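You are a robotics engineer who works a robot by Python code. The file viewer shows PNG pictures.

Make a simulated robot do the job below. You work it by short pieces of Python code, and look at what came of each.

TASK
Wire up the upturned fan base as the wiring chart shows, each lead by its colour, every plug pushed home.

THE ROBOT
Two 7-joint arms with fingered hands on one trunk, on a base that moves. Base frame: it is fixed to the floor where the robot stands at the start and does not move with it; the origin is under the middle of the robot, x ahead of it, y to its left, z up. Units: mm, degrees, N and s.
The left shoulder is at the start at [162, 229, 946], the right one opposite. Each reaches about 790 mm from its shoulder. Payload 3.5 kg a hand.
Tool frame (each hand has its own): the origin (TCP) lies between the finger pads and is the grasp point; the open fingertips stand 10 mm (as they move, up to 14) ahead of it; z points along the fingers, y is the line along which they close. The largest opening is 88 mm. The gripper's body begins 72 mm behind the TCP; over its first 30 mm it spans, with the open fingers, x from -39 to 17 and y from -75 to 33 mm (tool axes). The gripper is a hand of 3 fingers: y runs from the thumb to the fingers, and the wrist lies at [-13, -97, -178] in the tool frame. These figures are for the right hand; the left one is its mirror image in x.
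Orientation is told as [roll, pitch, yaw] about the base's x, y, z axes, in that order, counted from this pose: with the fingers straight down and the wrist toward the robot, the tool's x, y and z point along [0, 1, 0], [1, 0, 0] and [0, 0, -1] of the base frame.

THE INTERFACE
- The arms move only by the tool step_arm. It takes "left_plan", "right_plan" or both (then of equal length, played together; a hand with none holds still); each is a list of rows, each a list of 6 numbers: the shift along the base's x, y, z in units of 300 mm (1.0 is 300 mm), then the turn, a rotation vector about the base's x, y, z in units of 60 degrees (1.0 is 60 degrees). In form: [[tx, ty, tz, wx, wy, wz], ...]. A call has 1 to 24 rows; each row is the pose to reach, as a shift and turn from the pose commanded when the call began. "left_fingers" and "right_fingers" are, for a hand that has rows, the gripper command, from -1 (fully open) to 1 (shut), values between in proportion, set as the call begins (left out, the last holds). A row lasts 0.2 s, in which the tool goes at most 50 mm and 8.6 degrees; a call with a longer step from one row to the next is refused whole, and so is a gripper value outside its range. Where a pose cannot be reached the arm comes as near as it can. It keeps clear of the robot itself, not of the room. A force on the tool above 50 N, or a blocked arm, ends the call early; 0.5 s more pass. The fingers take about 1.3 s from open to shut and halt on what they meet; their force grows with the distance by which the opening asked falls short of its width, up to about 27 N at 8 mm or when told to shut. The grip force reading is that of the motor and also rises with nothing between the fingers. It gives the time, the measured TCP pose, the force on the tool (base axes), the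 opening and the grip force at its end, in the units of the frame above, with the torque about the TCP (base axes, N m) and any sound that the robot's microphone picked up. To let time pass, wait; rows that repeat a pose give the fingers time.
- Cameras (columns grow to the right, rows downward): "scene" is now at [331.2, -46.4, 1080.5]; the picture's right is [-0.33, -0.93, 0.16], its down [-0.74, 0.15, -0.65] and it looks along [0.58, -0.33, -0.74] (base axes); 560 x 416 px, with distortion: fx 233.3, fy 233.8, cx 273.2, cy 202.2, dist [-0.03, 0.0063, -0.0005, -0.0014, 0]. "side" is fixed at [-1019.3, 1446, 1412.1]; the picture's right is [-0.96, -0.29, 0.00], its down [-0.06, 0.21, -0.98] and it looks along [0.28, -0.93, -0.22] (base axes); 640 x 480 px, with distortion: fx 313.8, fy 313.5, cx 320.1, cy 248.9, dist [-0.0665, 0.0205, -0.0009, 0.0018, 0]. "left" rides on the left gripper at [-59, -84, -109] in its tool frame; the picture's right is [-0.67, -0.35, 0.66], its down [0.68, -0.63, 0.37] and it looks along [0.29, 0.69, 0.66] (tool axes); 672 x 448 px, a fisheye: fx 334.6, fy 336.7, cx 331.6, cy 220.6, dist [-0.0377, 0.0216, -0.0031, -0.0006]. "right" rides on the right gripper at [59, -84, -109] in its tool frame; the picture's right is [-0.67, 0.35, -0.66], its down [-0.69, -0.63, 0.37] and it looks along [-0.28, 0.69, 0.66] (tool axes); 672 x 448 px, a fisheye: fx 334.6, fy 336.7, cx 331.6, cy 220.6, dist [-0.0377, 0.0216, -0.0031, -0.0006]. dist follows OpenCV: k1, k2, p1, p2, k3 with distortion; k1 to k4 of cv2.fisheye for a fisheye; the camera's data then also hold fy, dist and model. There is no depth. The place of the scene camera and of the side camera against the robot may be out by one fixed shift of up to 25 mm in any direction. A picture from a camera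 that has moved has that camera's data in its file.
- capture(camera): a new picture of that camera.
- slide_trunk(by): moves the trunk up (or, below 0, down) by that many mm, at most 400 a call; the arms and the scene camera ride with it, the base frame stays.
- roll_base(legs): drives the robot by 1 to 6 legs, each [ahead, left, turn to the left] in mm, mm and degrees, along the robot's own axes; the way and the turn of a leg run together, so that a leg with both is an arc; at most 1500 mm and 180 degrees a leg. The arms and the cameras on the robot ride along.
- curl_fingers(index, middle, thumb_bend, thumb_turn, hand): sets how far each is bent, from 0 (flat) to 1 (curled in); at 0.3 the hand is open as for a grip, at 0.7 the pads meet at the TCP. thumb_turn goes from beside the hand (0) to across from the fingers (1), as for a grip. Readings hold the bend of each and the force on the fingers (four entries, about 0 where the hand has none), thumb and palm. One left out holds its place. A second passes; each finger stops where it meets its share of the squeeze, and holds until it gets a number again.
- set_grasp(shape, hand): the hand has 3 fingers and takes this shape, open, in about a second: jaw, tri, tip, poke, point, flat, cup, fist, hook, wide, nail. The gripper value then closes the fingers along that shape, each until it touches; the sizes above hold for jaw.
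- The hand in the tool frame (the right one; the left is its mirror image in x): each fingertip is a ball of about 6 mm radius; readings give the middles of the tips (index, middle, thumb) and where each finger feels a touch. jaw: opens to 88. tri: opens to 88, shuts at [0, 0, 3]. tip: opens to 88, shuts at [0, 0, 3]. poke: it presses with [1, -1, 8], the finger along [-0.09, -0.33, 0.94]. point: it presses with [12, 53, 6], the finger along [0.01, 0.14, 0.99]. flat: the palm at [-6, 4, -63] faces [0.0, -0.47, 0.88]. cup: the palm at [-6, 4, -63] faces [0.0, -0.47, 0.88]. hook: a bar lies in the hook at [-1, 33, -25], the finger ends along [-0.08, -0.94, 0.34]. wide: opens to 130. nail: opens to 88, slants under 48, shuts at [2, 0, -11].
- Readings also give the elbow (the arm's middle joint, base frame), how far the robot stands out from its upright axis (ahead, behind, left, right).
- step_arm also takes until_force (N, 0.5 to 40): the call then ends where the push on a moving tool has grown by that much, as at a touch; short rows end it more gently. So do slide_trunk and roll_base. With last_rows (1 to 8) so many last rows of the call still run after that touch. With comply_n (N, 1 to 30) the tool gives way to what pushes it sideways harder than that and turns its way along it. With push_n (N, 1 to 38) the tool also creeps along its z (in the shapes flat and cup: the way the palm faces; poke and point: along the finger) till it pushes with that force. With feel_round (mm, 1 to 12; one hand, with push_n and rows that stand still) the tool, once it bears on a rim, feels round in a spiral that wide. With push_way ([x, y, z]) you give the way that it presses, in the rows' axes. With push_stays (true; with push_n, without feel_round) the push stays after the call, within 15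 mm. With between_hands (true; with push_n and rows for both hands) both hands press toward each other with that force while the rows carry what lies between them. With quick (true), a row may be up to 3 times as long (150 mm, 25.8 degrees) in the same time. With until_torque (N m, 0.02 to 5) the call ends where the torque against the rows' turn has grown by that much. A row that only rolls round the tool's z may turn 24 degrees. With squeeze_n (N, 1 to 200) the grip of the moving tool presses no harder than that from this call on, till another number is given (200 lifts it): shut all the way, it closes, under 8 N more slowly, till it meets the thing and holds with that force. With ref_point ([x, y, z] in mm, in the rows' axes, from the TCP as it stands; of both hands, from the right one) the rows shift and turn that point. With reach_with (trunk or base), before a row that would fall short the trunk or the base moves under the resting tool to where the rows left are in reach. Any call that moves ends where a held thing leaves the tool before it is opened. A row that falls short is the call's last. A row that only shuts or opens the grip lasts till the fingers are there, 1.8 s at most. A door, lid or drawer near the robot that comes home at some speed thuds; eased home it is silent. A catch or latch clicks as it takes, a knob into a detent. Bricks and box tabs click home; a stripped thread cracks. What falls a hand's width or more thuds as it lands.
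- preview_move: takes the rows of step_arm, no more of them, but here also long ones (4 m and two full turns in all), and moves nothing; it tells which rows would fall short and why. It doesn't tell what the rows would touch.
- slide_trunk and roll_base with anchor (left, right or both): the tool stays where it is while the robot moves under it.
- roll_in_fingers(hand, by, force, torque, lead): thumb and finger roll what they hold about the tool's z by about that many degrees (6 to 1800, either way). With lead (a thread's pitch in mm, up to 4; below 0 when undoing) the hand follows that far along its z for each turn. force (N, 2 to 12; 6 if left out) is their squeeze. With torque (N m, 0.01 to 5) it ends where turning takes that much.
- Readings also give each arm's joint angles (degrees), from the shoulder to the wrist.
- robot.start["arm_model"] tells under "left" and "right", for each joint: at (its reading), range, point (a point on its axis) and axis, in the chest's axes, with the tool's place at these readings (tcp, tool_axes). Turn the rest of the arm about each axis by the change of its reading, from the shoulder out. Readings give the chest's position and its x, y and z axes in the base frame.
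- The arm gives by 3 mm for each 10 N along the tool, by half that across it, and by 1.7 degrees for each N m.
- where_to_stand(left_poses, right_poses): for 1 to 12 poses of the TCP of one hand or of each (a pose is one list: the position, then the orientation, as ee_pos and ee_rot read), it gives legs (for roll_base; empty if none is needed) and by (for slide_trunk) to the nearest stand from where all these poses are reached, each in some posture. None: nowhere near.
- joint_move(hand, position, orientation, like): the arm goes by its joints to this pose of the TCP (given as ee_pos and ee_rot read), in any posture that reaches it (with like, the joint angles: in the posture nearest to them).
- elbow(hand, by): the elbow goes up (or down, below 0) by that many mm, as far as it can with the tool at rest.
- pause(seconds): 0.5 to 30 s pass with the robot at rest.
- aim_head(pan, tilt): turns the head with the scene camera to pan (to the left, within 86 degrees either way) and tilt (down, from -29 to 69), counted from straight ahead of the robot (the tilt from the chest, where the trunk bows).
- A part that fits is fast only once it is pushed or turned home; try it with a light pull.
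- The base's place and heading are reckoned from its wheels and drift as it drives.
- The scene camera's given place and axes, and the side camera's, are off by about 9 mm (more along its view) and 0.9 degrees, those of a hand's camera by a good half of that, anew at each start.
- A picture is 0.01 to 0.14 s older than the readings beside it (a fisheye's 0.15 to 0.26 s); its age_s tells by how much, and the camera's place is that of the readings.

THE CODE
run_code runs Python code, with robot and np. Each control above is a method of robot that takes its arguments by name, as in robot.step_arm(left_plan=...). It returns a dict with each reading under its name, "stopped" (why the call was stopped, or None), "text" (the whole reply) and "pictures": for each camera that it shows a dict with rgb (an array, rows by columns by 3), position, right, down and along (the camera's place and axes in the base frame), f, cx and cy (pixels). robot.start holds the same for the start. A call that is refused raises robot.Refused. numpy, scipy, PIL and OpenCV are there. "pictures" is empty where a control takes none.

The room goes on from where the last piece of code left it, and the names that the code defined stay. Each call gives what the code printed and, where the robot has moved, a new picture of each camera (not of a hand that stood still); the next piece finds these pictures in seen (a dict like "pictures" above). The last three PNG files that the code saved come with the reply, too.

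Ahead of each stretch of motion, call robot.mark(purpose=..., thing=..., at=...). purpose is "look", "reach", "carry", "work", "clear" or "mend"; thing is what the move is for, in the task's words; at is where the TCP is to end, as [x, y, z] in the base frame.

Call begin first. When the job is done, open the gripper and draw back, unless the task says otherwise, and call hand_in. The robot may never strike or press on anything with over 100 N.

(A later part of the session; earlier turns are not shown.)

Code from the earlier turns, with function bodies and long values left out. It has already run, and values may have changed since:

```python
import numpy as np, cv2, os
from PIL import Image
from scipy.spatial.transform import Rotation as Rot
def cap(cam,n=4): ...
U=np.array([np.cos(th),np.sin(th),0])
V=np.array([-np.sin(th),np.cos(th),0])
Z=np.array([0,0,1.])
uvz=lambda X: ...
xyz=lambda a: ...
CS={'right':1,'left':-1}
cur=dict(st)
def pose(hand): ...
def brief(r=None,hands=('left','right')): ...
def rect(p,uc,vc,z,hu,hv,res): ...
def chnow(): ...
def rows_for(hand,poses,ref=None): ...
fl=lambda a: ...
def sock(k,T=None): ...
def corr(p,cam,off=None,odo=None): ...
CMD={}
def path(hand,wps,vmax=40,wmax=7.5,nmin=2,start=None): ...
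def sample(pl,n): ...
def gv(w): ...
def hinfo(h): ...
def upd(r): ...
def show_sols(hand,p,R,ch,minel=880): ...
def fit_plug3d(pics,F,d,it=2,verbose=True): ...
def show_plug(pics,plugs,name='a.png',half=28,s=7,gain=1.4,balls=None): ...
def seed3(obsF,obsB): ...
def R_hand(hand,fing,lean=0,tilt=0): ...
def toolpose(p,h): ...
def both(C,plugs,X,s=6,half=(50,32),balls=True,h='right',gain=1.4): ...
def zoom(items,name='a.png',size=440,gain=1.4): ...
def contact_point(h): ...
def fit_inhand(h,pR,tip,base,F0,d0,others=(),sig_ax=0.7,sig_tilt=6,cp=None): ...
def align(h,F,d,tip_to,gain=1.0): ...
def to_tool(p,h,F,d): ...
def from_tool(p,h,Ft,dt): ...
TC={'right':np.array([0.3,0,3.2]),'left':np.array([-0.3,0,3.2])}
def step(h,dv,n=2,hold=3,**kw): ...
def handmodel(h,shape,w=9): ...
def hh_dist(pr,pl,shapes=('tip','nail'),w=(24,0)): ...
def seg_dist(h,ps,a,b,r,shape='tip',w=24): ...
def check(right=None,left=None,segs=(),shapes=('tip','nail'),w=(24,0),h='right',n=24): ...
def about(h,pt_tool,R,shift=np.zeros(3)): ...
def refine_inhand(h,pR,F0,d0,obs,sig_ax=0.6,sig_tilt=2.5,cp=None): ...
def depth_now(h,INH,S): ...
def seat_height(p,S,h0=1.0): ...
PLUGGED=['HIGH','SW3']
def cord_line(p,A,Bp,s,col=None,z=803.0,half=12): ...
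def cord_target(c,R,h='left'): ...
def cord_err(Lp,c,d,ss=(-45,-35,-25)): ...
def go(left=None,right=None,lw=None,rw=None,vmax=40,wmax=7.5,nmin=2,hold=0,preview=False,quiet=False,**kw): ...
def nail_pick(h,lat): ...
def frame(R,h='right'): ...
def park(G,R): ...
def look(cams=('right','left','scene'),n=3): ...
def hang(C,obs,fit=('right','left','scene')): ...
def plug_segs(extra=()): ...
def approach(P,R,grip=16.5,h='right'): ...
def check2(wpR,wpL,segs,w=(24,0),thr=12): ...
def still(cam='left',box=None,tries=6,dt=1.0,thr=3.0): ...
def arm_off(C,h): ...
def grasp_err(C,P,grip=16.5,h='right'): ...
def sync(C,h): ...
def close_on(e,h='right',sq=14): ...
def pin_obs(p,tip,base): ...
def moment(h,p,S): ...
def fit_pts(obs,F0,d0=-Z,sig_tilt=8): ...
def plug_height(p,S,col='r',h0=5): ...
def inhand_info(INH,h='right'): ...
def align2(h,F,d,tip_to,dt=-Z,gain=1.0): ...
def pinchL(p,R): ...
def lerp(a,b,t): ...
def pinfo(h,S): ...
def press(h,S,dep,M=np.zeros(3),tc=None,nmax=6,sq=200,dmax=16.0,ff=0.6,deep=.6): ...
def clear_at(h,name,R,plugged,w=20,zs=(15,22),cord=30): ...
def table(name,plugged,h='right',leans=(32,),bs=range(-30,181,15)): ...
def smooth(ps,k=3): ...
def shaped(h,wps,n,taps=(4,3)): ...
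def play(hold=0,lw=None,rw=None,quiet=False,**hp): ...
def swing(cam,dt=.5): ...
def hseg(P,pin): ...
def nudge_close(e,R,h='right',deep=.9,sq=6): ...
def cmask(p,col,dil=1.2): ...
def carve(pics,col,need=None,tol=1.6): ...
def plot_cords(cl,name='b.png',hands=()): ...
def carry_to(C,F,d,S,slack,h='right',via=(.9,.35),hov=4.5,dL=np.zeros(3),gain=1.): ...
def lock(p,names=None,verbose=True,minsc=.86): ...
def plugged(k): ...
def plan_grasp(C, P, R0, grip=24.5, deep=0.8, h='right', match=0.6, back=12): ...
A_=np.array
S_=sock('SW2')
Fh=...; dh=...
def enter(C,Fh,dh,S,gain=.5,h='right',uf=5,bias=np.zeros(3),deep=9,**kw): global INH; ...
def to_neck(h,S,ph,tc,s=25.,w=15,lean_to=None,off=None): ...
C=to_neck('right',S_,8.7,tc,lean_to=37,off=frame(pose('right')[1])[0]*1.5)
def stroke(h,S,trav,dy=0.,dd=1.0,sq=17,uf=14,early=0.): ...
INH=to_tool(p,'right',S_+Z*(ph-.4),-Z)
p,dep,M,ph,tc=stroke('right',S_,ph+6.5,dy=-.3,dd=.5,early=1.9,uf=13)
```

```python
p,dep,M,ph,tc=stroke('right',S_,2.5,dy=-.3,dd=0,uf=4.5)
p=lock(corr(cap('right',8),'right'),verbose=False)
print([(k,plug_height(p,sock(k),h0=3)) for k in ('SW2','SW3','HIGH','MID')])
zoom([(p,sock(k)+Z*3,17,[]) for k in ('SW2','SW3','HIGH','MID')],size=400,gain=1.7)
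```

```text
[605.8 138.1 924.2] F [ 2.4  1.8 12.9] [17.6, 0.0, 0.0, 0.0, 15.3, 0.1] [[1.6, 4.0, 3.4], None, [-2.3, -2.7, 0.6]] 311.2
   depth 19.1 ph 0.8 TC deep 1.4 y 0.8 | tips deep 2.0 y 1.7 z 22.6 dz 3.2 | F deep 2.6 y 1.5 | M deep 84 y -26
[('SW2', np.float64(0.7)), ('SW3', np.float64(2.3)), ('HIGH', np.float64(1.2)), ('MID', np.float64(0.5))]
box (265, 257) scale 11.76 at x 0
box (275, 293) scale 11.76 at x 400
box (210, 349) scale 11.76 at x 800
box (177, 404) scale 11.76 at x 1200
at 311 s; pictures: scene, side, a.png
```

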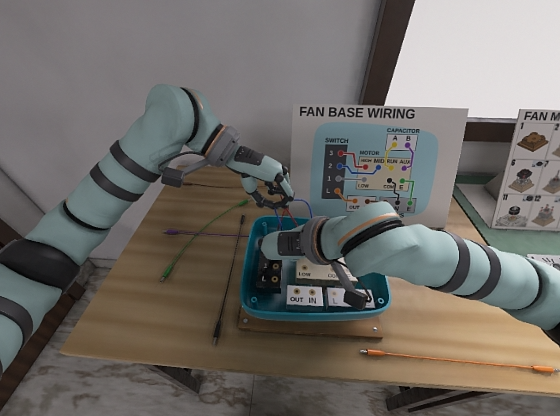

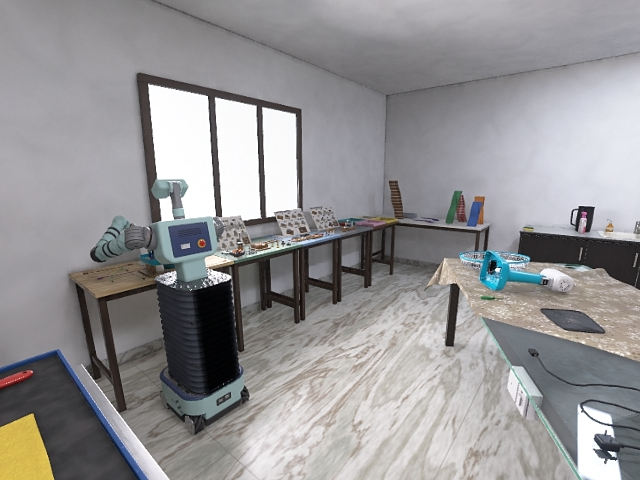

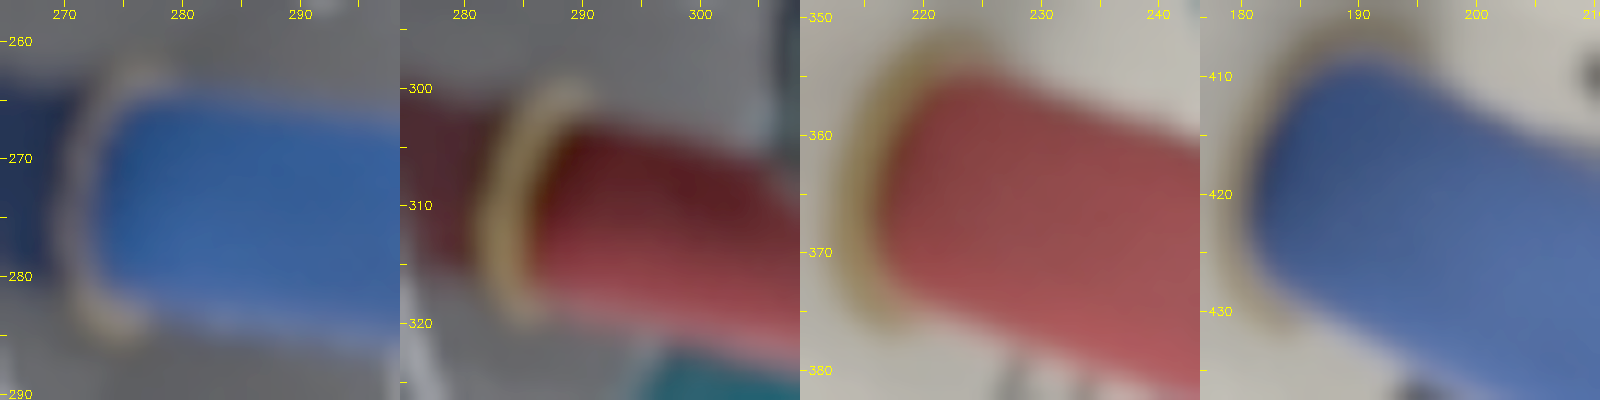

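```python
plugged('SW2')
for nm in ('SW3','HIGH'):
    oth=[k for k in PLUGGED if k!=nm]
    print(nm,[(b,clear_at('right',nm,R_hand('right',b,37),oth,w=15,zs=(25,),cord=12)) for b in (50,65,80,96,110,125)])
p0,R0=pose('right'); S3=sock('SW3'); R3=R_hand('right',96,37)
pL,RLc=CMD.get('left') or pose('left')
for tL in ((655,135,1000),(665,135,995),(660,150,1005)):
    print(tL,hh_dist((S3+Z*26-R3@TC['right'],R3),(xyz(tL),RLc),('tip','nail'),(15,0)),np.linalg.norm(pinchL(xyz(tL),RLc)-(S_+Z*30)))
```

```text
SW3 [(50, (3.3, 'SW2c', 'th1')), (65, (8.1, 'SW2', 'th1')), (80, (12.8, 'SW2', 'th1')), (96, (14.2, 'SW2c', 'md1')), (110, (13.1, 'SW2', 'ix1')), (125, (7.8, 'SW2', 'ix1'))]
HIGH [(50, (8.1, 'MID', 'th2')), (65, (5.7, 'MID', 'th2')), (80, (3.7, 'MID', 'th2')), (96, (1.6, 'MID', 'th2')), (110, (-0.9, 'MIDc', 'th1')), (125, (-3.0, 'MIDc', 'th1'))]
(655, 135, 1000) (np.float64(29.7), 'wrist', 'ix0') 91.98514947014982
(665, 135, 995) (np.float64(39.4), 'wrist', 'ix0') 93.50227184251438
(660, 150, 1005) (np.float64(40.9), 'wrist', 'ix0') 99.983291809272
at 311 s; pictures: none, as the robot has not moved
```

```python
sync({'right':p},'right'); a0=CMD['right'][0]-np.array(cur['right_force'])*.3
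tg=S3+Z*(1.5+25.5)-R3@TC['right']-frame(R3)[0]*.9+frame(R3)[1]*.6
CMD['right']=(a0,R0); CMD['left']=(pL,RLc)
pr=[lerp((a0+Z*(4*min(1,i+.6)*(1-t)),R0),(tg,R3),t) for i,t in enumerate((0,0.02,.18,.45,.75,.94,1))]
pl=[lerp((pL,RLc),(xyz([651,137,995]),RLc),t) for t in (.05,.2,.45,.7,.9,1,1)]
robot.mark(purpose='reach',thing='red plug in switch socket 3, to press it fully home',at=list(map(float,tg)))
play(right=pr,left=pl,rw=15,hold=2)
C=look(('right','left')); S_=S3
e=grasp_err(C,(S_+Z*1.5,-Z),25.5)
zoom([(C['right'],S_+Z*16,42,[(S_+Z*1.5,-Z)]),(C['left'],S_+Z*18,28,[(S_+Z*1.5,-Z)])],size=650,gain=1.7)
```

```text
right 9 max step 8 mm 1.0 deg
left 9 max step 6 mm 0.0 deg
right uvz [632.5 136.9 929.7] rot [-36.7, 0.0, 72.8] F [-0.8  0.4  0.6] w 15.9 gf 0.0 q [ 69.  40. -52. 118.  71. -72.  -1.] el [ 490. -243. 1009.]
left uvz [651.4 137.  996. ] rot [0.1, -16.9, -120.7] F [0.2 0.5 0.7] w 0.2 gf 5.3 q [ 68.  35. -27.  90. 130. -98. -12.] el [ 489.  449. 1004.]
lock right 6 rms 0.07 [-0.44 -0.23 -1.66  0.01  0.04  0.01]
lock left 5 rms 0.06 [ 1.11 -1.07 -1.02 -0.    0.04 -0.04]
err lean 1.5 fingers 0.8 up 0.3 tips [ 0.2 -0.5  2.8]
box (256, 231) scale 7.74 at x 0
box (428, 283) scale 11.61 at x 650
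at 313 s; pictures: scene, right, left, side, a.png
```

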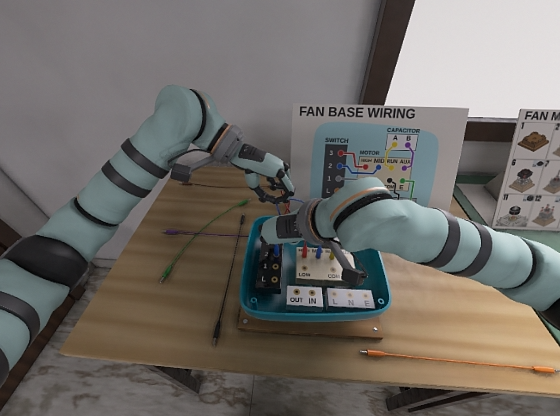

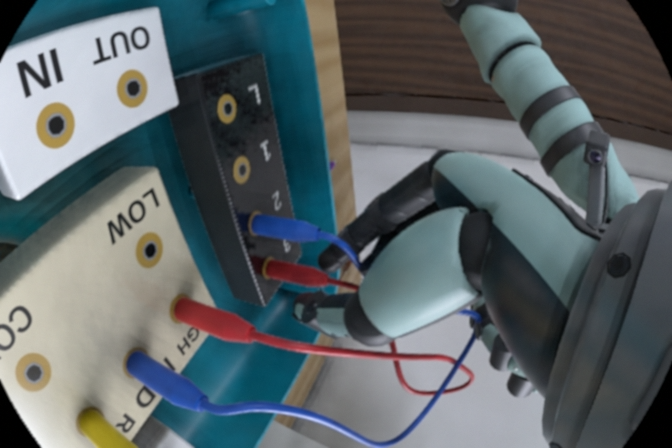

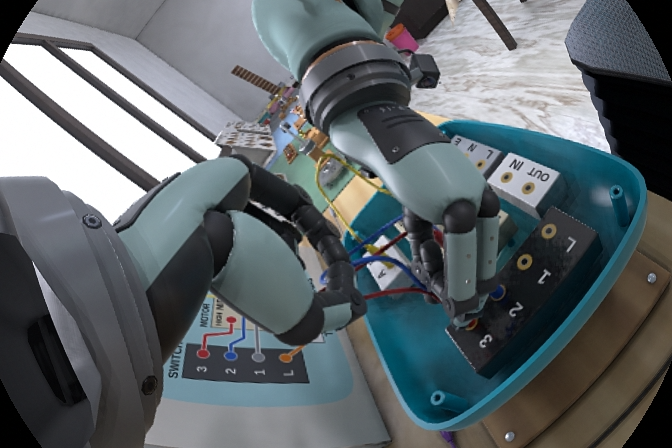

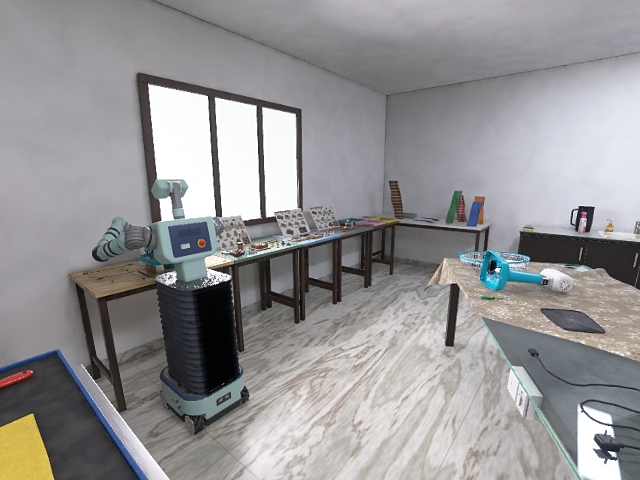

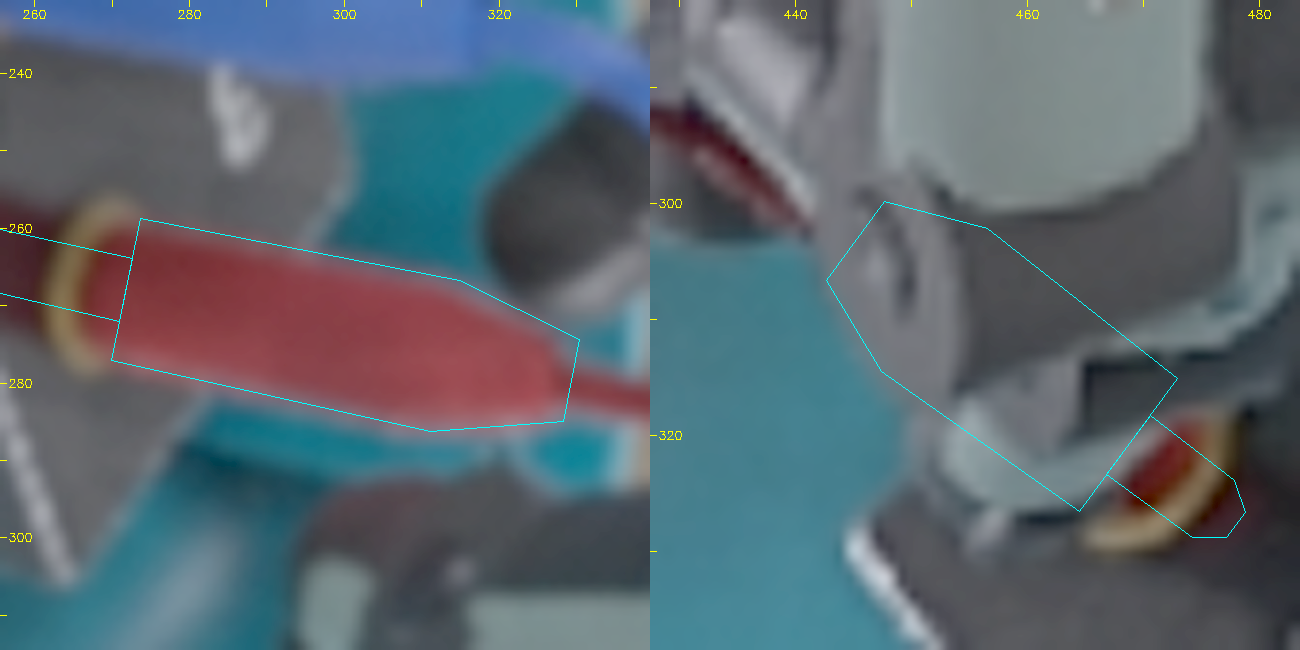

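```python
def neck_x(p,S,h0=0):
    # height of the plug from where its body begins, by matching to the picture just taken
    return plug_height(p,S,h0=3)
before=C['right']; print('before',plug_height(before,S_,h0=3))
robot.mark(purpose='work',thing='red plug in switch socket 3',at=list(map(float,pose('right')[0]-Z*2)))
nudge_close(e+frame(R3)[1]*.6,R3,deep=1.0)
INH=to_tool(lock(corr(cap('right',2),'right'),verbose=False),'right',S_+Z*1,-Z)
p,dep,M,ph,tc=stroke('right',S_,8.0,dy=-.3,dd=.4,uf=12.5)
zoom([(before,S_+Z*3,17,[]),(p,S_+Z*3,17,[])],gain=1.7)
```

```text
before 1.7
{'grip_width': 0.0, 'grip_force': 6.0, 'finger forces': [7.2, 0.0, 0.0, 0.0, 6.6, 0.1], 'fingertips': [[1.3, 7.1, 3.5], [-6.9, -3.6, -44.1], [-0.3, -6.7, 2.9]], 'touch': [[1.0, 3.7, 5.0], None, [0.2, -3.2, 4.3]]}
stopped in row 4 (right hand): the force [631.4 140.4 928. ] F [-0.   0.1  4.5] [18.1, 0.0, 0.0, 0.1, 17.1, 0.1] [[1.2, 3.4, 4.3], None, [-1.7, -2.8, 3.1]] 317.2
   depth 14.2 ph 1.4 TC deep 0.7 y 1.1 | tips deep 0.8 y 1.7 z 26.2 dz 2.1 | F deep -0.0 y 0.1 | M deep 28 y -47
box (257, 251) scale 12.94 at x 0
box (257, 255) scale 12.94 at x 440
at 317 s; pictures: scene, right, side, a.png
```

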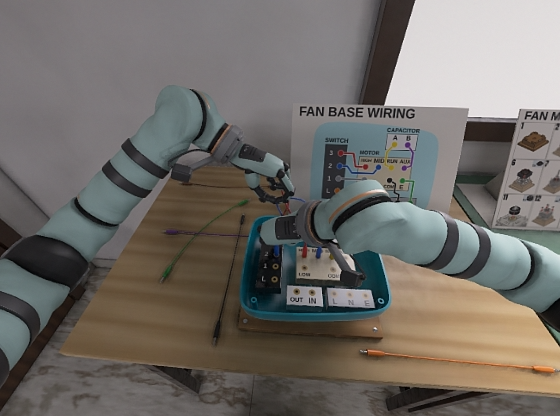

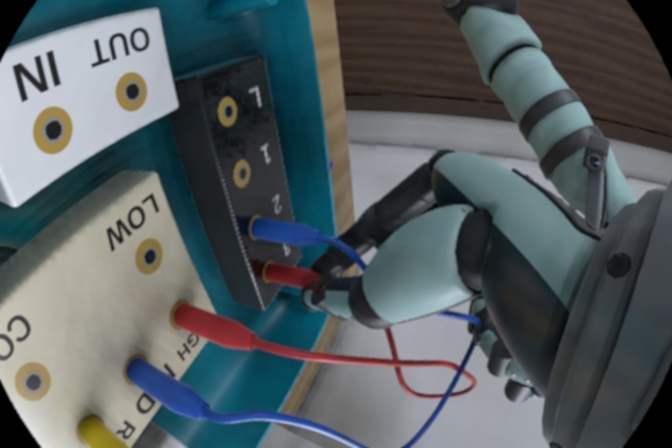

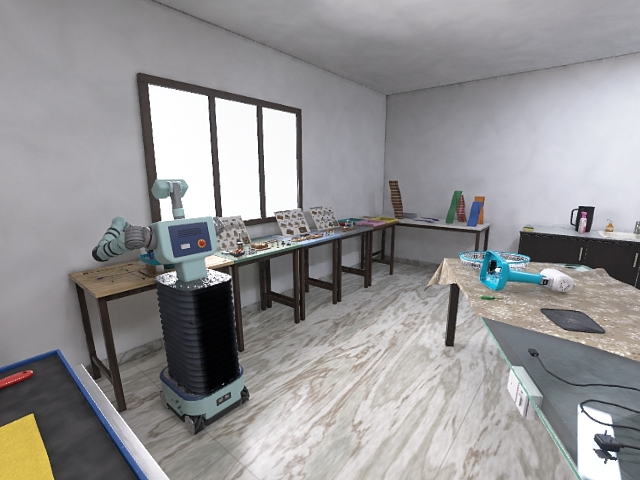

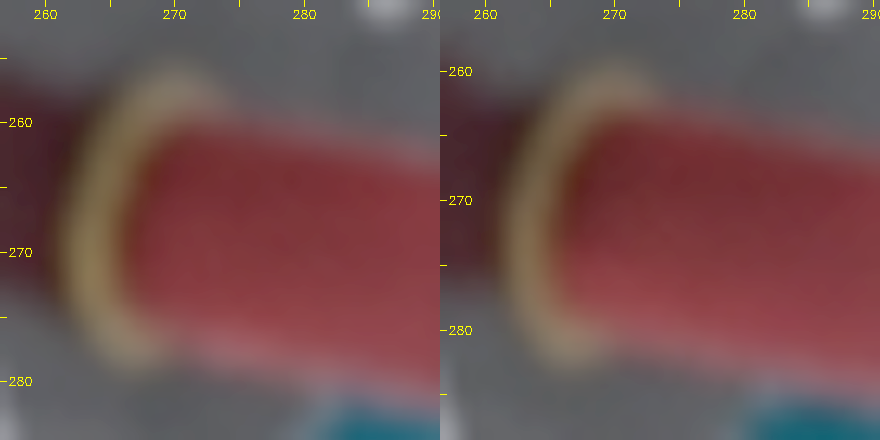

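```python
print(TC,CS); ch=chnow()
def sh(h):
    m=robot.start['arm_model'][h]; return m
print(ch)
p0,R0=pose('right'); CMD['right']=(p0,R0); hl,y=frame(R0)
RR0=R_hand('right',0)
wpR=[(p0+Z*9+hl*3,R0),(p0+Z*22+hl*32,R0),(xyz([572,125,985]),R_hand('right',100,32)),(xyz([585,60,1075]),R_hand('right',100,16)),(xyz([630,-70,1075]),R_hand('right',65,5)),(xyz([690,-152,960]),R_hand('right',10))]
pL,RLc=CMD['left']
RLi=R_hand('left',-92,36)
wpL=[(pL+Z*20+V*2,RLc),(pL+Z*70+V*25,RLc),(xyz([610,215,1075]),R_hand('left',-95,18,8)),(xyz([560,215,1050]),R_hand('left',-92,30,3))]
check2(wpR,wpL,[],thr=0)
go(right=wpR,left=wpL,preview=True)
for h,X,R in (('right',xyz([710,-157,796]),RR0),('right',xyz([475,-158,796]),RR0),('right',xyz([475,-158,796]),R_hand('right',180)),('right',xyz([550,86,1130]),R_hand('right',100,0,15)),('right',xyz([608,139,1005]),R_hand('right',98,0,17)),('left',sock('LOW')+Z*20,RLi),('left',sock('SW1')+Z*20,R_hand('left',-102,38)),('left',sock('SWL')+Z*20,RLi),('left',sock('OUT')+Z*20,RLi)):
    print(h,uvz(X).round()); show_sols(h,X,R,ch)
```

```text
{'right': array([0.3, 0. , 3.2]), 'left': array([-0.3,  0. ,  3.2])} {'right': 1, 'left': -1}
(array([ 203.2,   35.8, 1109.2]), array([[ 9.05939759e-01,  3.85810233e-01,  1.74423672e-01],
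       [-3.78895419e-01,  9.22578138e-01, -7.27175448e-02],
       [-1.88974640e-01, -2.10615503e-04,  9.81981945e-01]]))
hands 31.4 ('wrist', 'ix0', 0)
every row is in reach
right [ 710. -157.  796.]
    (7, array([112., -16., 139., 102., -23., -63., -72.]), array([ 483.,   48., 1109.]))
    (42, array([ 33.,  38., -14., 102.,  55., -94.,  56.]), array([ 364., -287.,  891.]))
    (1, array([ 52., -22.,  52., 103., 130., 100., 111.]), array([396.,  -2., 889.]))
right [ 475. -158.  796.]
right [ 475. -158.  796.]
    (22, array([  80.,   72.,  -93.,  114.,  142., -100.,  -98.]), array([ 428., -352., 1112.]))
    (31, array([  51.,   66.,  -54.,  113., -127.,  131.,   10.]), array([ 391., -364., 1019.]))
right [ 550.   86. 1130.]
    (22, array([  78.,   37.,  -17.,  106.,  142., -110.,   20.]), array([ 512., -221., 1059.]))
    (38, array([  76.,   29.,  -10.,  106., -122.,  123.,  124.]), array([ 516., -190., 1036.]))
right [ 608.  139. 1005.]
    (44, array([  65.,   22.,  -19.,   97.,  120., -108.,    4.]), array([ 491., -167.,  965.]))
    (46, array([  68.,   30.,  -28.,   98., -115.,   95.,  121.]), array([ 498., -198.,  993.]))
left [581.  86. 922.]
    (18, array([  47.,   16.,  -33.,  126.,   68., -107.,   -0.]), array([421., 388., 881.]))
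    (7, array([  78.,   44.,  -67.,  128., -157.,   71.,  162.]), array([ 498.,  472., 1053.]))
    (6, array([ 107.,   48.,  -97.,  128., -158.,   49., -164.]), array([ 507.,  451., 1183.]))
left [580. 138. 922.]
    (14, array([ 44.,  30., -28., 130.,  81., -96., -16.]), array([409., 461., 895.]))
    (14, array([  50.,   40.,  -36.,  130., -150.,   84.,  118.]), array([426., 497., 936.]))
    (6, array([ 110.,   61., -106.,  132., -156.,   28., -166.]), array([ 473.,  504., 1207.]))
left [554. 138. 922.]
    (7, array([  43.,   27.,  -31.,  137.,   74., -106.,    2.]), array([405., 448., 885.]))
left [535.  99. 922.]
    (7, array([  47.,   22.,  -39.,  137.,   69., -110.,   10.]), array([419., 416., 885.]))
    (6, array([ 152.,   22., -141.,  137.,  152.,   48.,  -76.]), array([ 426.,  275., 1349.]))
at 317 s; pictures: scene, side
```

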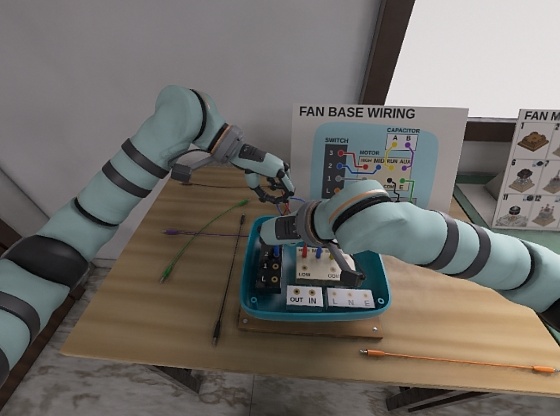

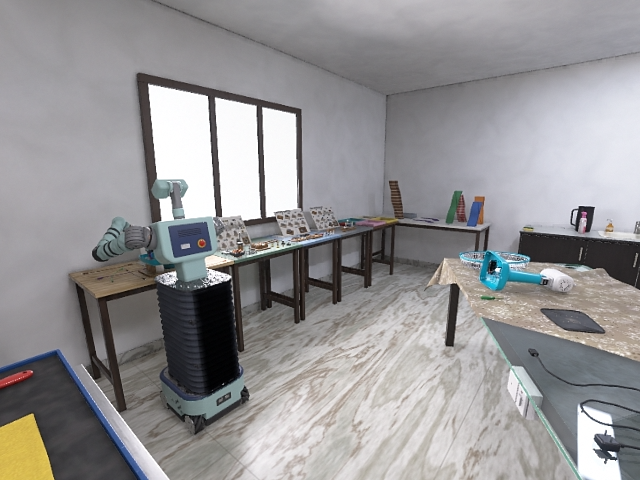

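```python
robot.mark(purpose='clear',thing='red plug and blue cord',at=list(map(float,wpR[2][0])))
pr=[(p0+Z*1.5,R0)]+sample(path('right',wpR[:3]),7)[:-1]
pl=[(pL,RLc)]+sample(path('left',wpL[:2]),7)[:-1]
play(right=pr,left=pl,rw=16,lw=20,quiet=True)
robot.mark(purpose='reach',thing='grey lead',at=list(map(float,xyz([710,-157,796]))))
go(right=wpR[3:],left=wpL[2:],hold=1)
upd(robot.set_grasp(shape='nail',hand='right')); upd(robot.set_grasp(shape='tip',hand='left')); brief(); print(cur['right_shape'],cur['left_shape'])
Rp=corr(cap('right',4),'right'); C=look()
im,us,vs=rect(Rp,705,-185,803,70,190,0.4); Image.fromarray(im).save('a.png')
```

```text
right 7 max step 15 mm 2.2 deg
left 7 max step 13 mm 0.0 deg
left uvz [ 560.4  215.2 1050. ] rot [30.1, -2.7, -116.5] F [-0.  -0.2  0.5] w 19.8 gf 0.0 q [ 62.  57. -18. 135. 112. -95.   7.] el [ 438.  552. 1043.]
right uvz [ 689.9 -154.4  958.8] rot [0.5, -0.1, -12.9] F [-0.4  0.2 -0.2] w 16.7 gf 0.1 q [ 71.  82. -54. 114.  90. -74.  67.] el [ 386. -384. 1131.]
left uvz [ 560.4  215.1 1050. ] rot [30.1, -2.6, -116.5] F [0.2 0.6 0.6] w 78.5 gf 0.1 q [ 62.  57. -18. 135. 112. -95.   7.] el [ 438.  552. 1043.]
right uvz [ 689.8 -154.5  959. ] rot [0.4, -0.2, -12.8] F [0.  0.2 0.1] w 81.8 gf 0.0 q [ 71.  82. -54. 114.  90. -74.  66.] el [ 386. -384. 1131.]
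nail tip
lock right 1 rms 0.01 [-1.24  1.16 -0.88 -0.01 -0.04 -0.04]
lock left 10 rms 0.08 [-0.12  0.33 -0.98 -0.01 -0.08  0.01]
lock scene 11 rms 0.11 [ 0.88  0.74  0.02 -0.05  0.07 -0.02]
at 326 s; pictures: scene, right, left, side, a.png
```

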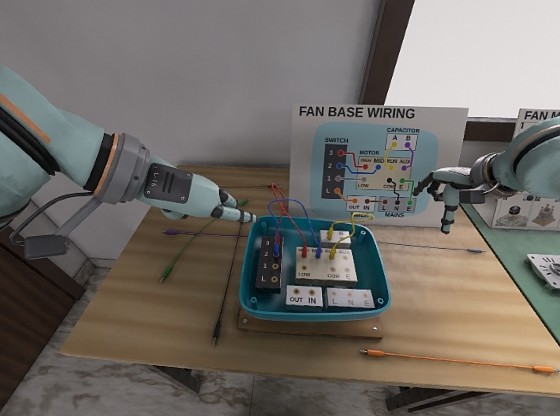

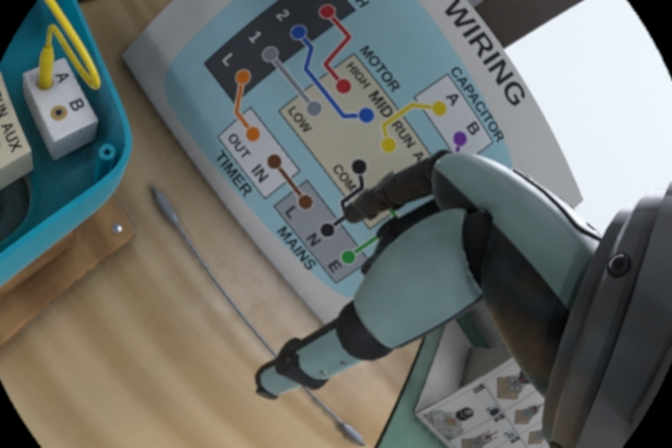

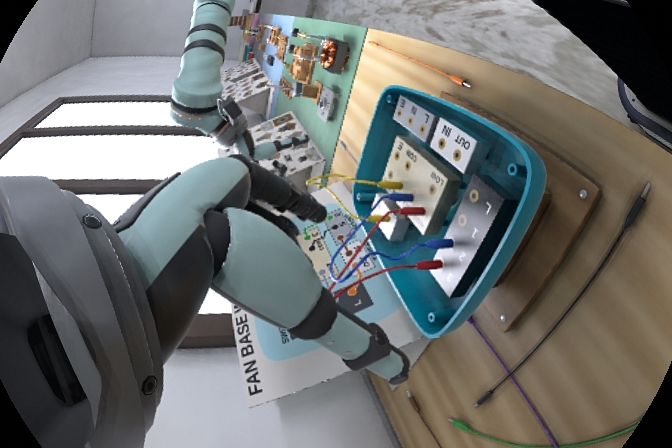

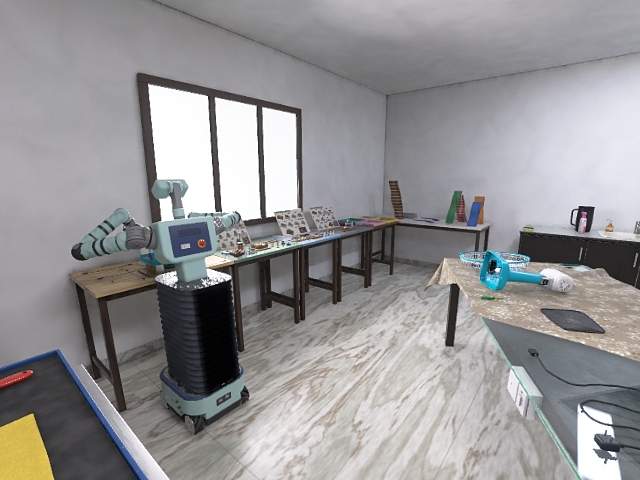

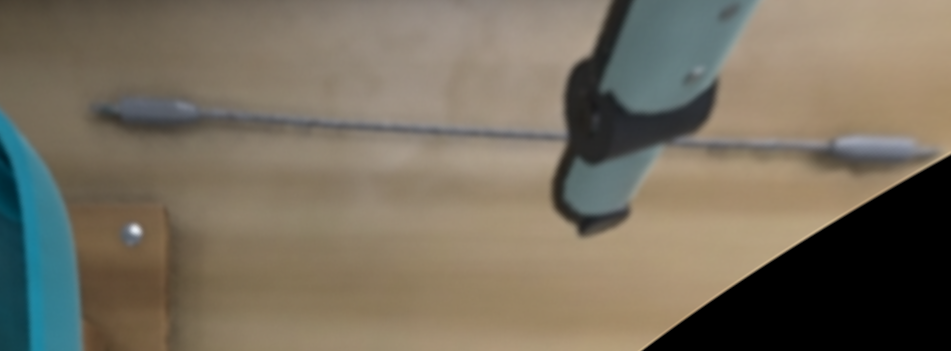

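```python
cG=xyz([723.4,-171,803]); dG=xyz([.055,1,0]); dG/=np.linalg.norm(dG)
print(cord_err(Rp,cG,dG,ss=(-30,0,30,60)))
RGp=R_hand('right',-3); tgG=cord_target(cG,RGp,'right')
RLi=R_hand('left',-120,35); GL=xyz([555,90,975]); hl,y=frame(RLi,'left'); pkL=GL-RLi[:,2]*90-y*25; print(uvz(pkL),uvz(hl),uvz(y))
CMD.pop('right',None); CMD.pop('left',None)
go(right=[(tgG+Z*24,RGp)],left=[(pkL,RLi)],rw=15,lw=22,hold=3,vmax=30)
Rp=corr(cap('right',3),'right'); print(cord_err(Rp,cG,dG,ss=(18,28,40)))
im,us,vs=rect(Rp,720,-160,803,40,80,0.2); Image.fromarray(im).save('a.png')
```

```text
[np.float64(0.4), np.float64(0.4), np.float64(0.5), np.float64(-0.1)]
[ 522.79414116  137.46157473 1048.72368399] [-0.8660254  0.5        0.       ] [-0.5       -0.8660254  0.       ]
left uvz [ 523.2  137.1 1048.4] rot [34.7, -0.4, -143.1] F [-0.5 -0.8 -0.2] w 22.5 gf 0.0 q [ 67.  43. -24. 133. 118. -96. -11.] el [ 479.  491. 1020.]
right uvz [ 725.  -171.8  820.2] rot [0.1, 0.2, -26.2] F [-0.3  0.2 -0.5] w 16.5 gf 0.1 q [ 60.  69. -59. 102.  65. -69.  80.] el [ 408. -362. 1055.]
[np.float64(1.6), np.float64(1.6), np.float64(1.6)]
at 331 s; pictures: scene, right, left, side, a.png
```

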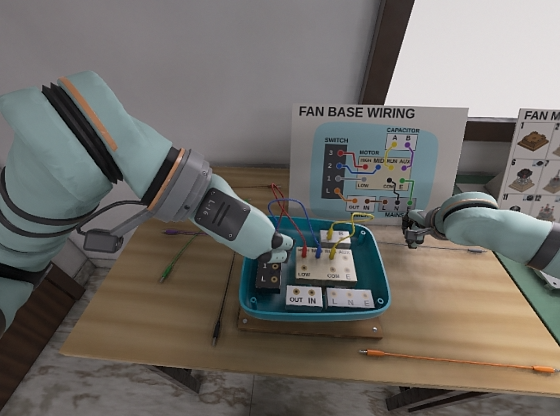

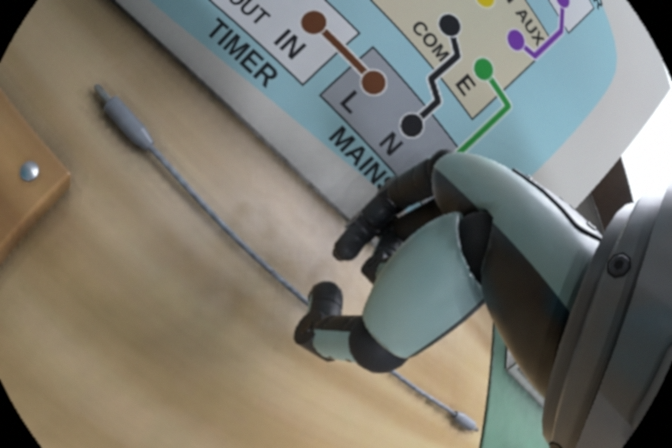

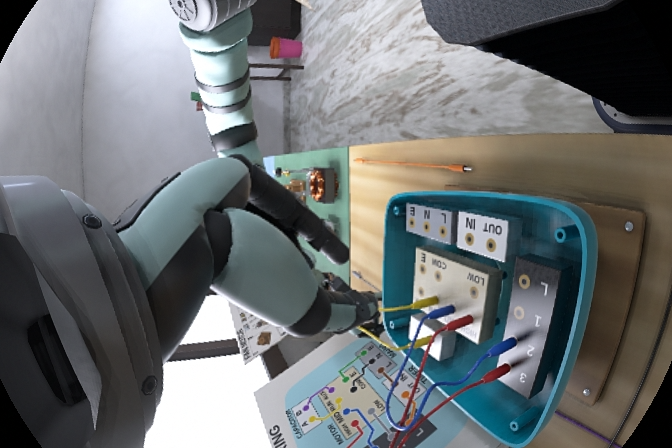

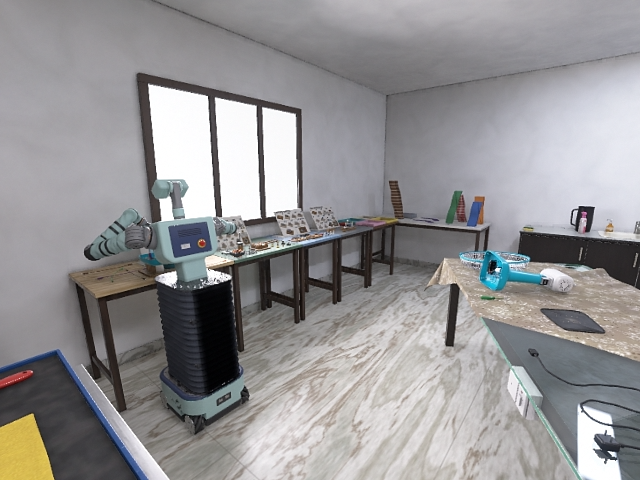

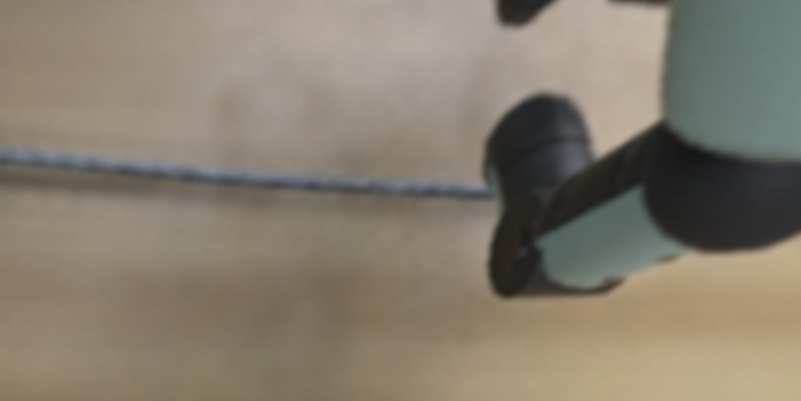

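```python
def pick_cord(h,Pp,c,d,R,t):
    n=np.cross(Z,d); c2=c+n*t; a,Rc=toolpose(Pp,h); lat=cord_target(c2,R,h)-a; lat[2]=0; lat-=d*(lat@d); print('lat',uvz(lat).round(1))
    return nail_pick(h,lat)
def lift_rows(h,R,to,n=14):
    p0,R0=pose(h); CMD[h]=(p0,R0)
    ps=[(p0+Z*z,R) for z in (4,11,20)]
    CMD[h]=ps[-1]; rest=sample(path(h,to),n); CMD[h]=(p0,R0)
    return ps+rest
ok=pick_cord('right',Rp,cG,dG,RGp,1.6)
if ok:
    robot.mark(purpose='carry',thing='grey lead',at=list(map(float,xyz([531,76,1132]))))
    ps=lift_rows('right',RGp,[(xyz([720,-178,880]),RGp),(xyz([712,-182,960]),RGp),(xyz([700,-180,1010]),R_hand('right',3))],13)
    play(right=ps); hinfo('right')
```

```text
lat [-2.8  0.2  0. ]
STOPPED: stopped in row 10 (right hand): the force on the tool changed by as much as was asked; the commanded pose now lies on the row's line, as far along as the tool got
right uvz [ 720.6 -173.4  794.3] rot [0.1, 0.2, -26.2] F [0.1 0.3 0.2] w 14.3 gf 6.3 q [ 58.  67. -60. 101.  61. -67.  80.] el [ 410. -359. 1044.]
{'grip_width': 0.0, 'grip_force': 5.1, 'finger forces': [3.5, 0.1, 0.0, 0.1, 0.2, 0.0], 'fingertips': [[3.9, 3.3, -9.9], [-7.4, -3.4, -43.8], [2.3, -6.4, -11.3]], 'touch': [[5.9, 6.3, -5.4], None, None]}
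[ 722.54851628 -173.03309401  795.4       ]
right 16 max step 17 mm 2.0 deg
right uvz [ 699.7 -178.2 1009.4] rot [-0.2, 0.1, -20.0] F [ 0.  -0.3  0.6] w 0.0 gf 5.0 q [ 76.  83. -50. 111.  97. -84.  71.] el [ 383. -383. 1148.]
{'grip_width': 0.0, 'grip_force': 5.0, 'finger forces': [0.0, 0.0, 0.0, 0.0, 0.0, 0.1], 'fingertips': [[3.9, 3.3, -9.9], [-7.0, -1.7, -47.8], [2.3, -6.4, -11.3]], 'touch': None}
at 338 s; pictures: scene, right, side
```

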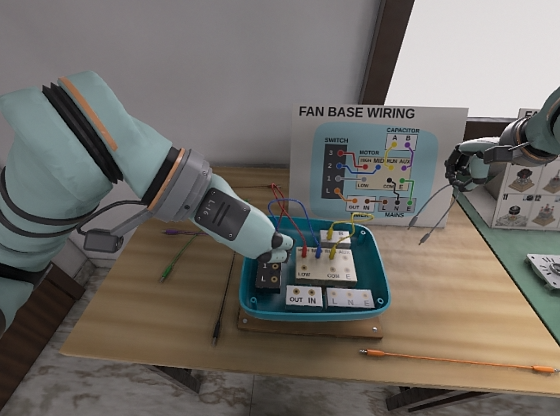

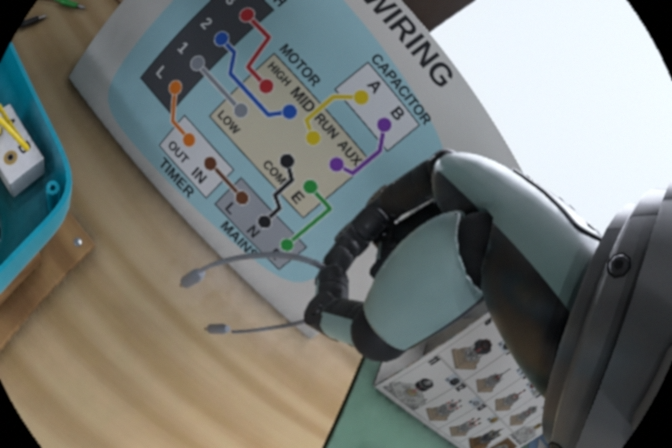

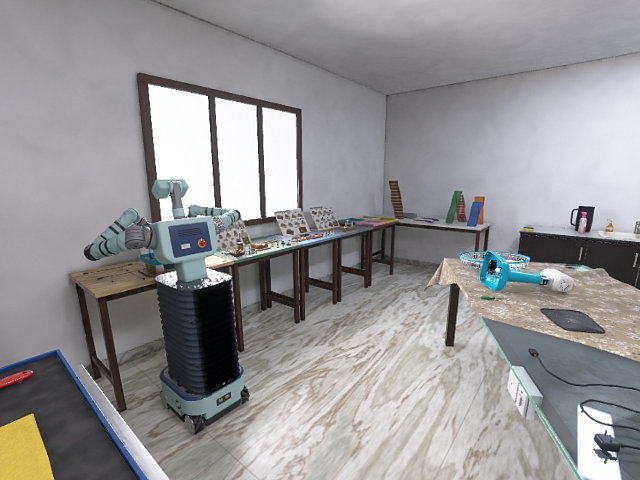

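```python
RH=R_hand('right',118,0,14)
wps=[(xyz([640,-150,1095]),R_hand('right',35,0,4)),(xyz([570,-70,1135]),R_hand('right',72,0,8)),(xyz([535,15,1136]),R_hand('right',100,0,12)),(xyz([531,76,1134]),RH)]
ps=shaped('right',wps,19)
print(robot.preview_move(right_plan=rows_for('right',ps,CMD['right']))['text'][:120]); print(min(hh_dist(x,CMD['left'],('nail','tip'),(0,22)) for x in ps))
play(right=ps)
def settle(cam,box=None,tries=4,thr=14):
    for i in range(tries):
        a=cap(cam,2)['rgb'].astype(float); upd(robot.pause(seconds=.6)); b=cap(cam,2)['rgb'].astype(float)
        df=cv2.GaussianBlur(np.abs(cv2.GaussianBlur(a-b,(0,0),1.2)).max(2),(0,0),1.5)
        if box: df=df[box[1]:box[3],box[0]:box[2]]
        print('t',cur['time_s'],'diff %.1f'%df.max())
        if df.max()<thr: break
C=look()
X0=xyz([555,90,972])
zoom([(C['right'],X0+Z*25-U*25,45,[]),(C['scene'],X0,25,[]),(C['left'],X0,70,[])],size=520,gain=1.3)
```

```text
every row is in reach
right fingertips at the last pose, as now bent (base frame): [[514.0, -136.0, 1144.0], [526.0, -14
(np.float64(46.4), 'ix1', 'palm')
right 24 max step 21 mm 6.6 deg
right uvz [ 531.8   76.9 1132.1] rot [-0.5, -13.7, 95.0] F [-0.4 -0.1  0.3] w 0.0 gf 5.7 q [ 89.  51. -38. 102. 161. -98.  -8.] el [ 501. -260. 1135.]
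lock right 8 rms 0.05 [-0.89 -0.5   1.21  0.02  0.03  0.05]
lock left 10 rms 0.10 [-0.8   0.03 -1.76 -0.02  0.05  0.04]
lock scene 9 rms 0.09 [ 0.97  0.81  0.06 -0.05  0.04 -0.04]
box (156, 300) scale 5.78 at x 0
box (279, 233) scale 10.4 at x 520
box (344, 210) scale 3.71 at x 1040
at 345 s; pictures: scene, right, side, a.png
```

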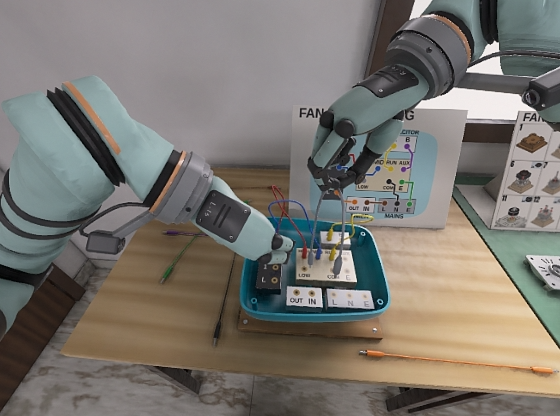

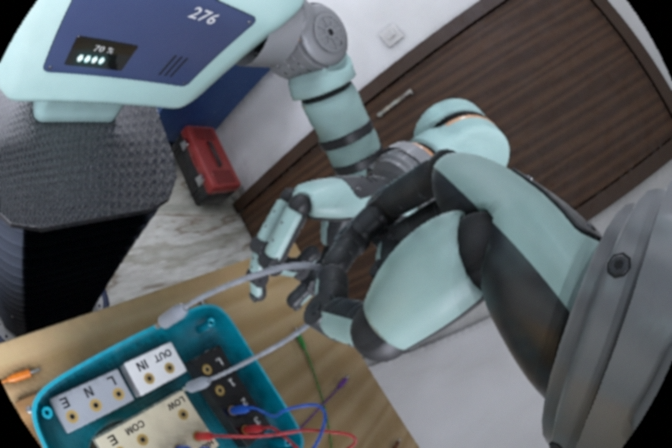

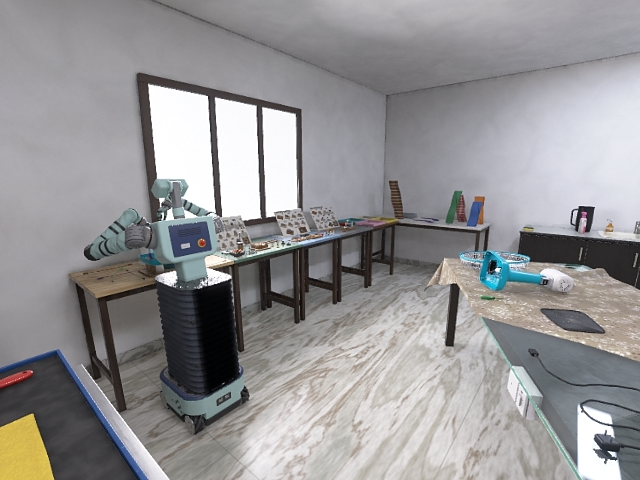

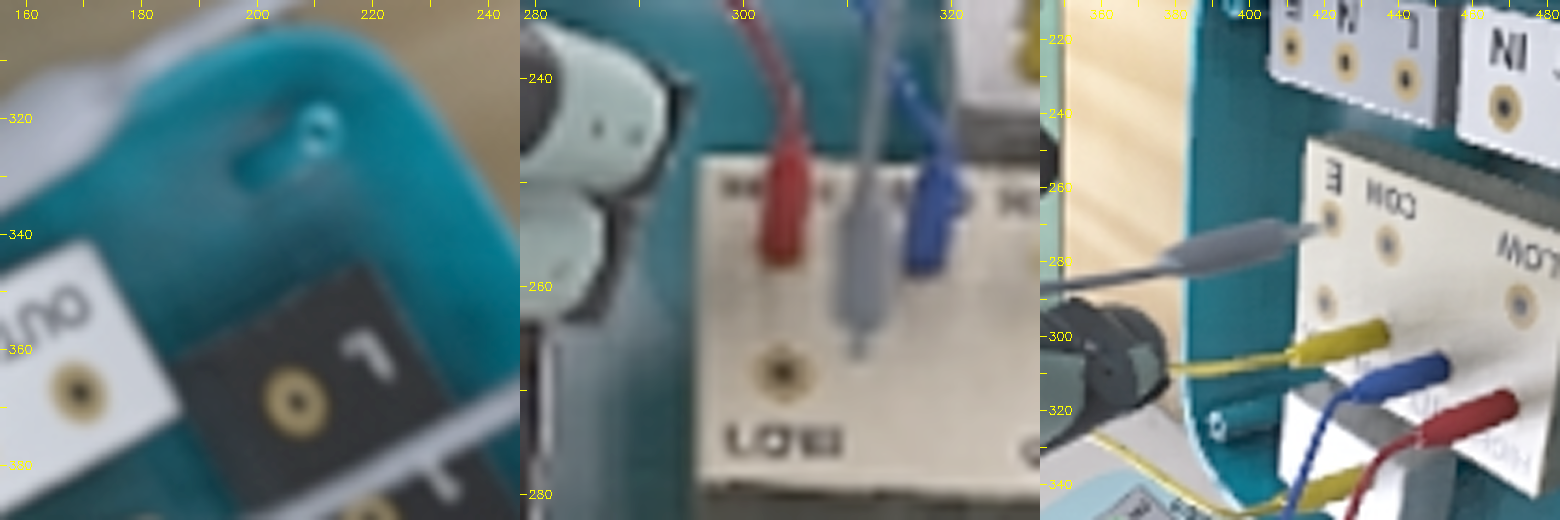

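```python
settle('left',box=(350,255,440,300),tries=6,thr=10)
C=look()
zoom([(C['right'],np.array([198,385]),22,[]),(C['scene'],np.array([312,258]),14,[]),(C['left'],np.array([398,277]),30,[])],size=520,gain=1.3)
```

```text
t 346.6 diff 42.2
t 347.2 diff 19.3
t 347.8 diff 19.3
t 348.4 diff 29.0
t 349.0 diff 8.2
lock right 8 rms 0.05 [-0.77 -0.51  1.27  0.02  0.03  0.04]
lock left 8 rms 0.10 [-0.71  0.1  -1.74 -0.03  0.05  0.04]
lock scene 9 rms 0.10 [ 0.86  0.76 -0.03 -0.05  0.06 -0.02]
box (176, 363) scale 11.82 at x 0
box (298, 244) scale 18.57 at x 520
box (368, 247) scale 8.67 at x 1040
at 349 s; pictures: scene, side, a.png
```

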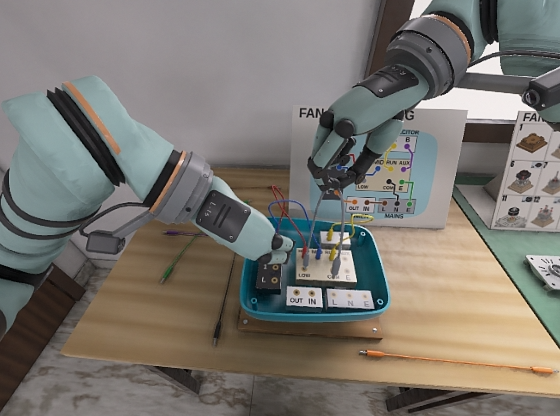

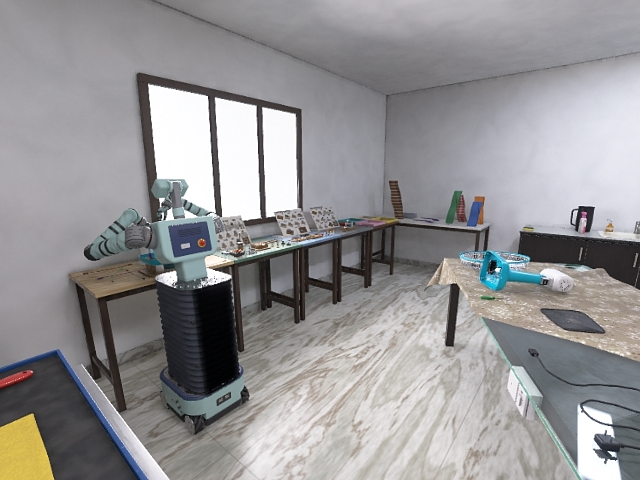

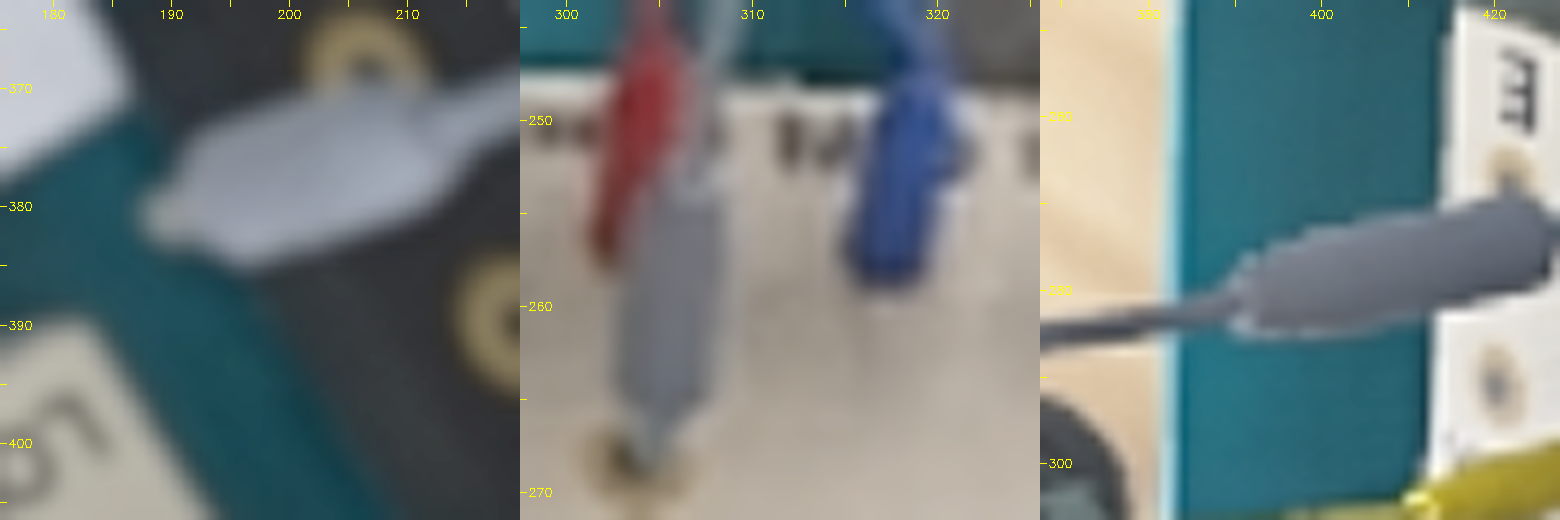

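```python
P=hang(C,{'right':(201,377),'scene':(305.7,260),'left':(408,277.5)})
def track(P,cams=('left','right'),dts=(2.0,.5,.5)):
    out=[]
    for dt in dts:
        upd(robot.pause(seconds=dt)); Cc={c:lock(corr(cap(c,2),c),verbose=False) for c in cams}
        P=fit_plug3d([Cc[c] for c in cams],*P,it=3); out.append(P)
    return out
Ts=track(P)
```

```text
F [552.   88.4 960.9] d [-0.008 -0.003 -1.   ] tilt 0.5
F [551.8  89.3 959.8] d [-0.009  0.023 -1.   ] tilt 1.4
F [551.7  88.7 960.6] d [-0.012  0.006 -1.   ] tilt 0.8
F [551.7  89.5 959.6] d [-0.011  0.027 -1.   ] tilt 1.7
at 352 s; pictures: scene, side
```

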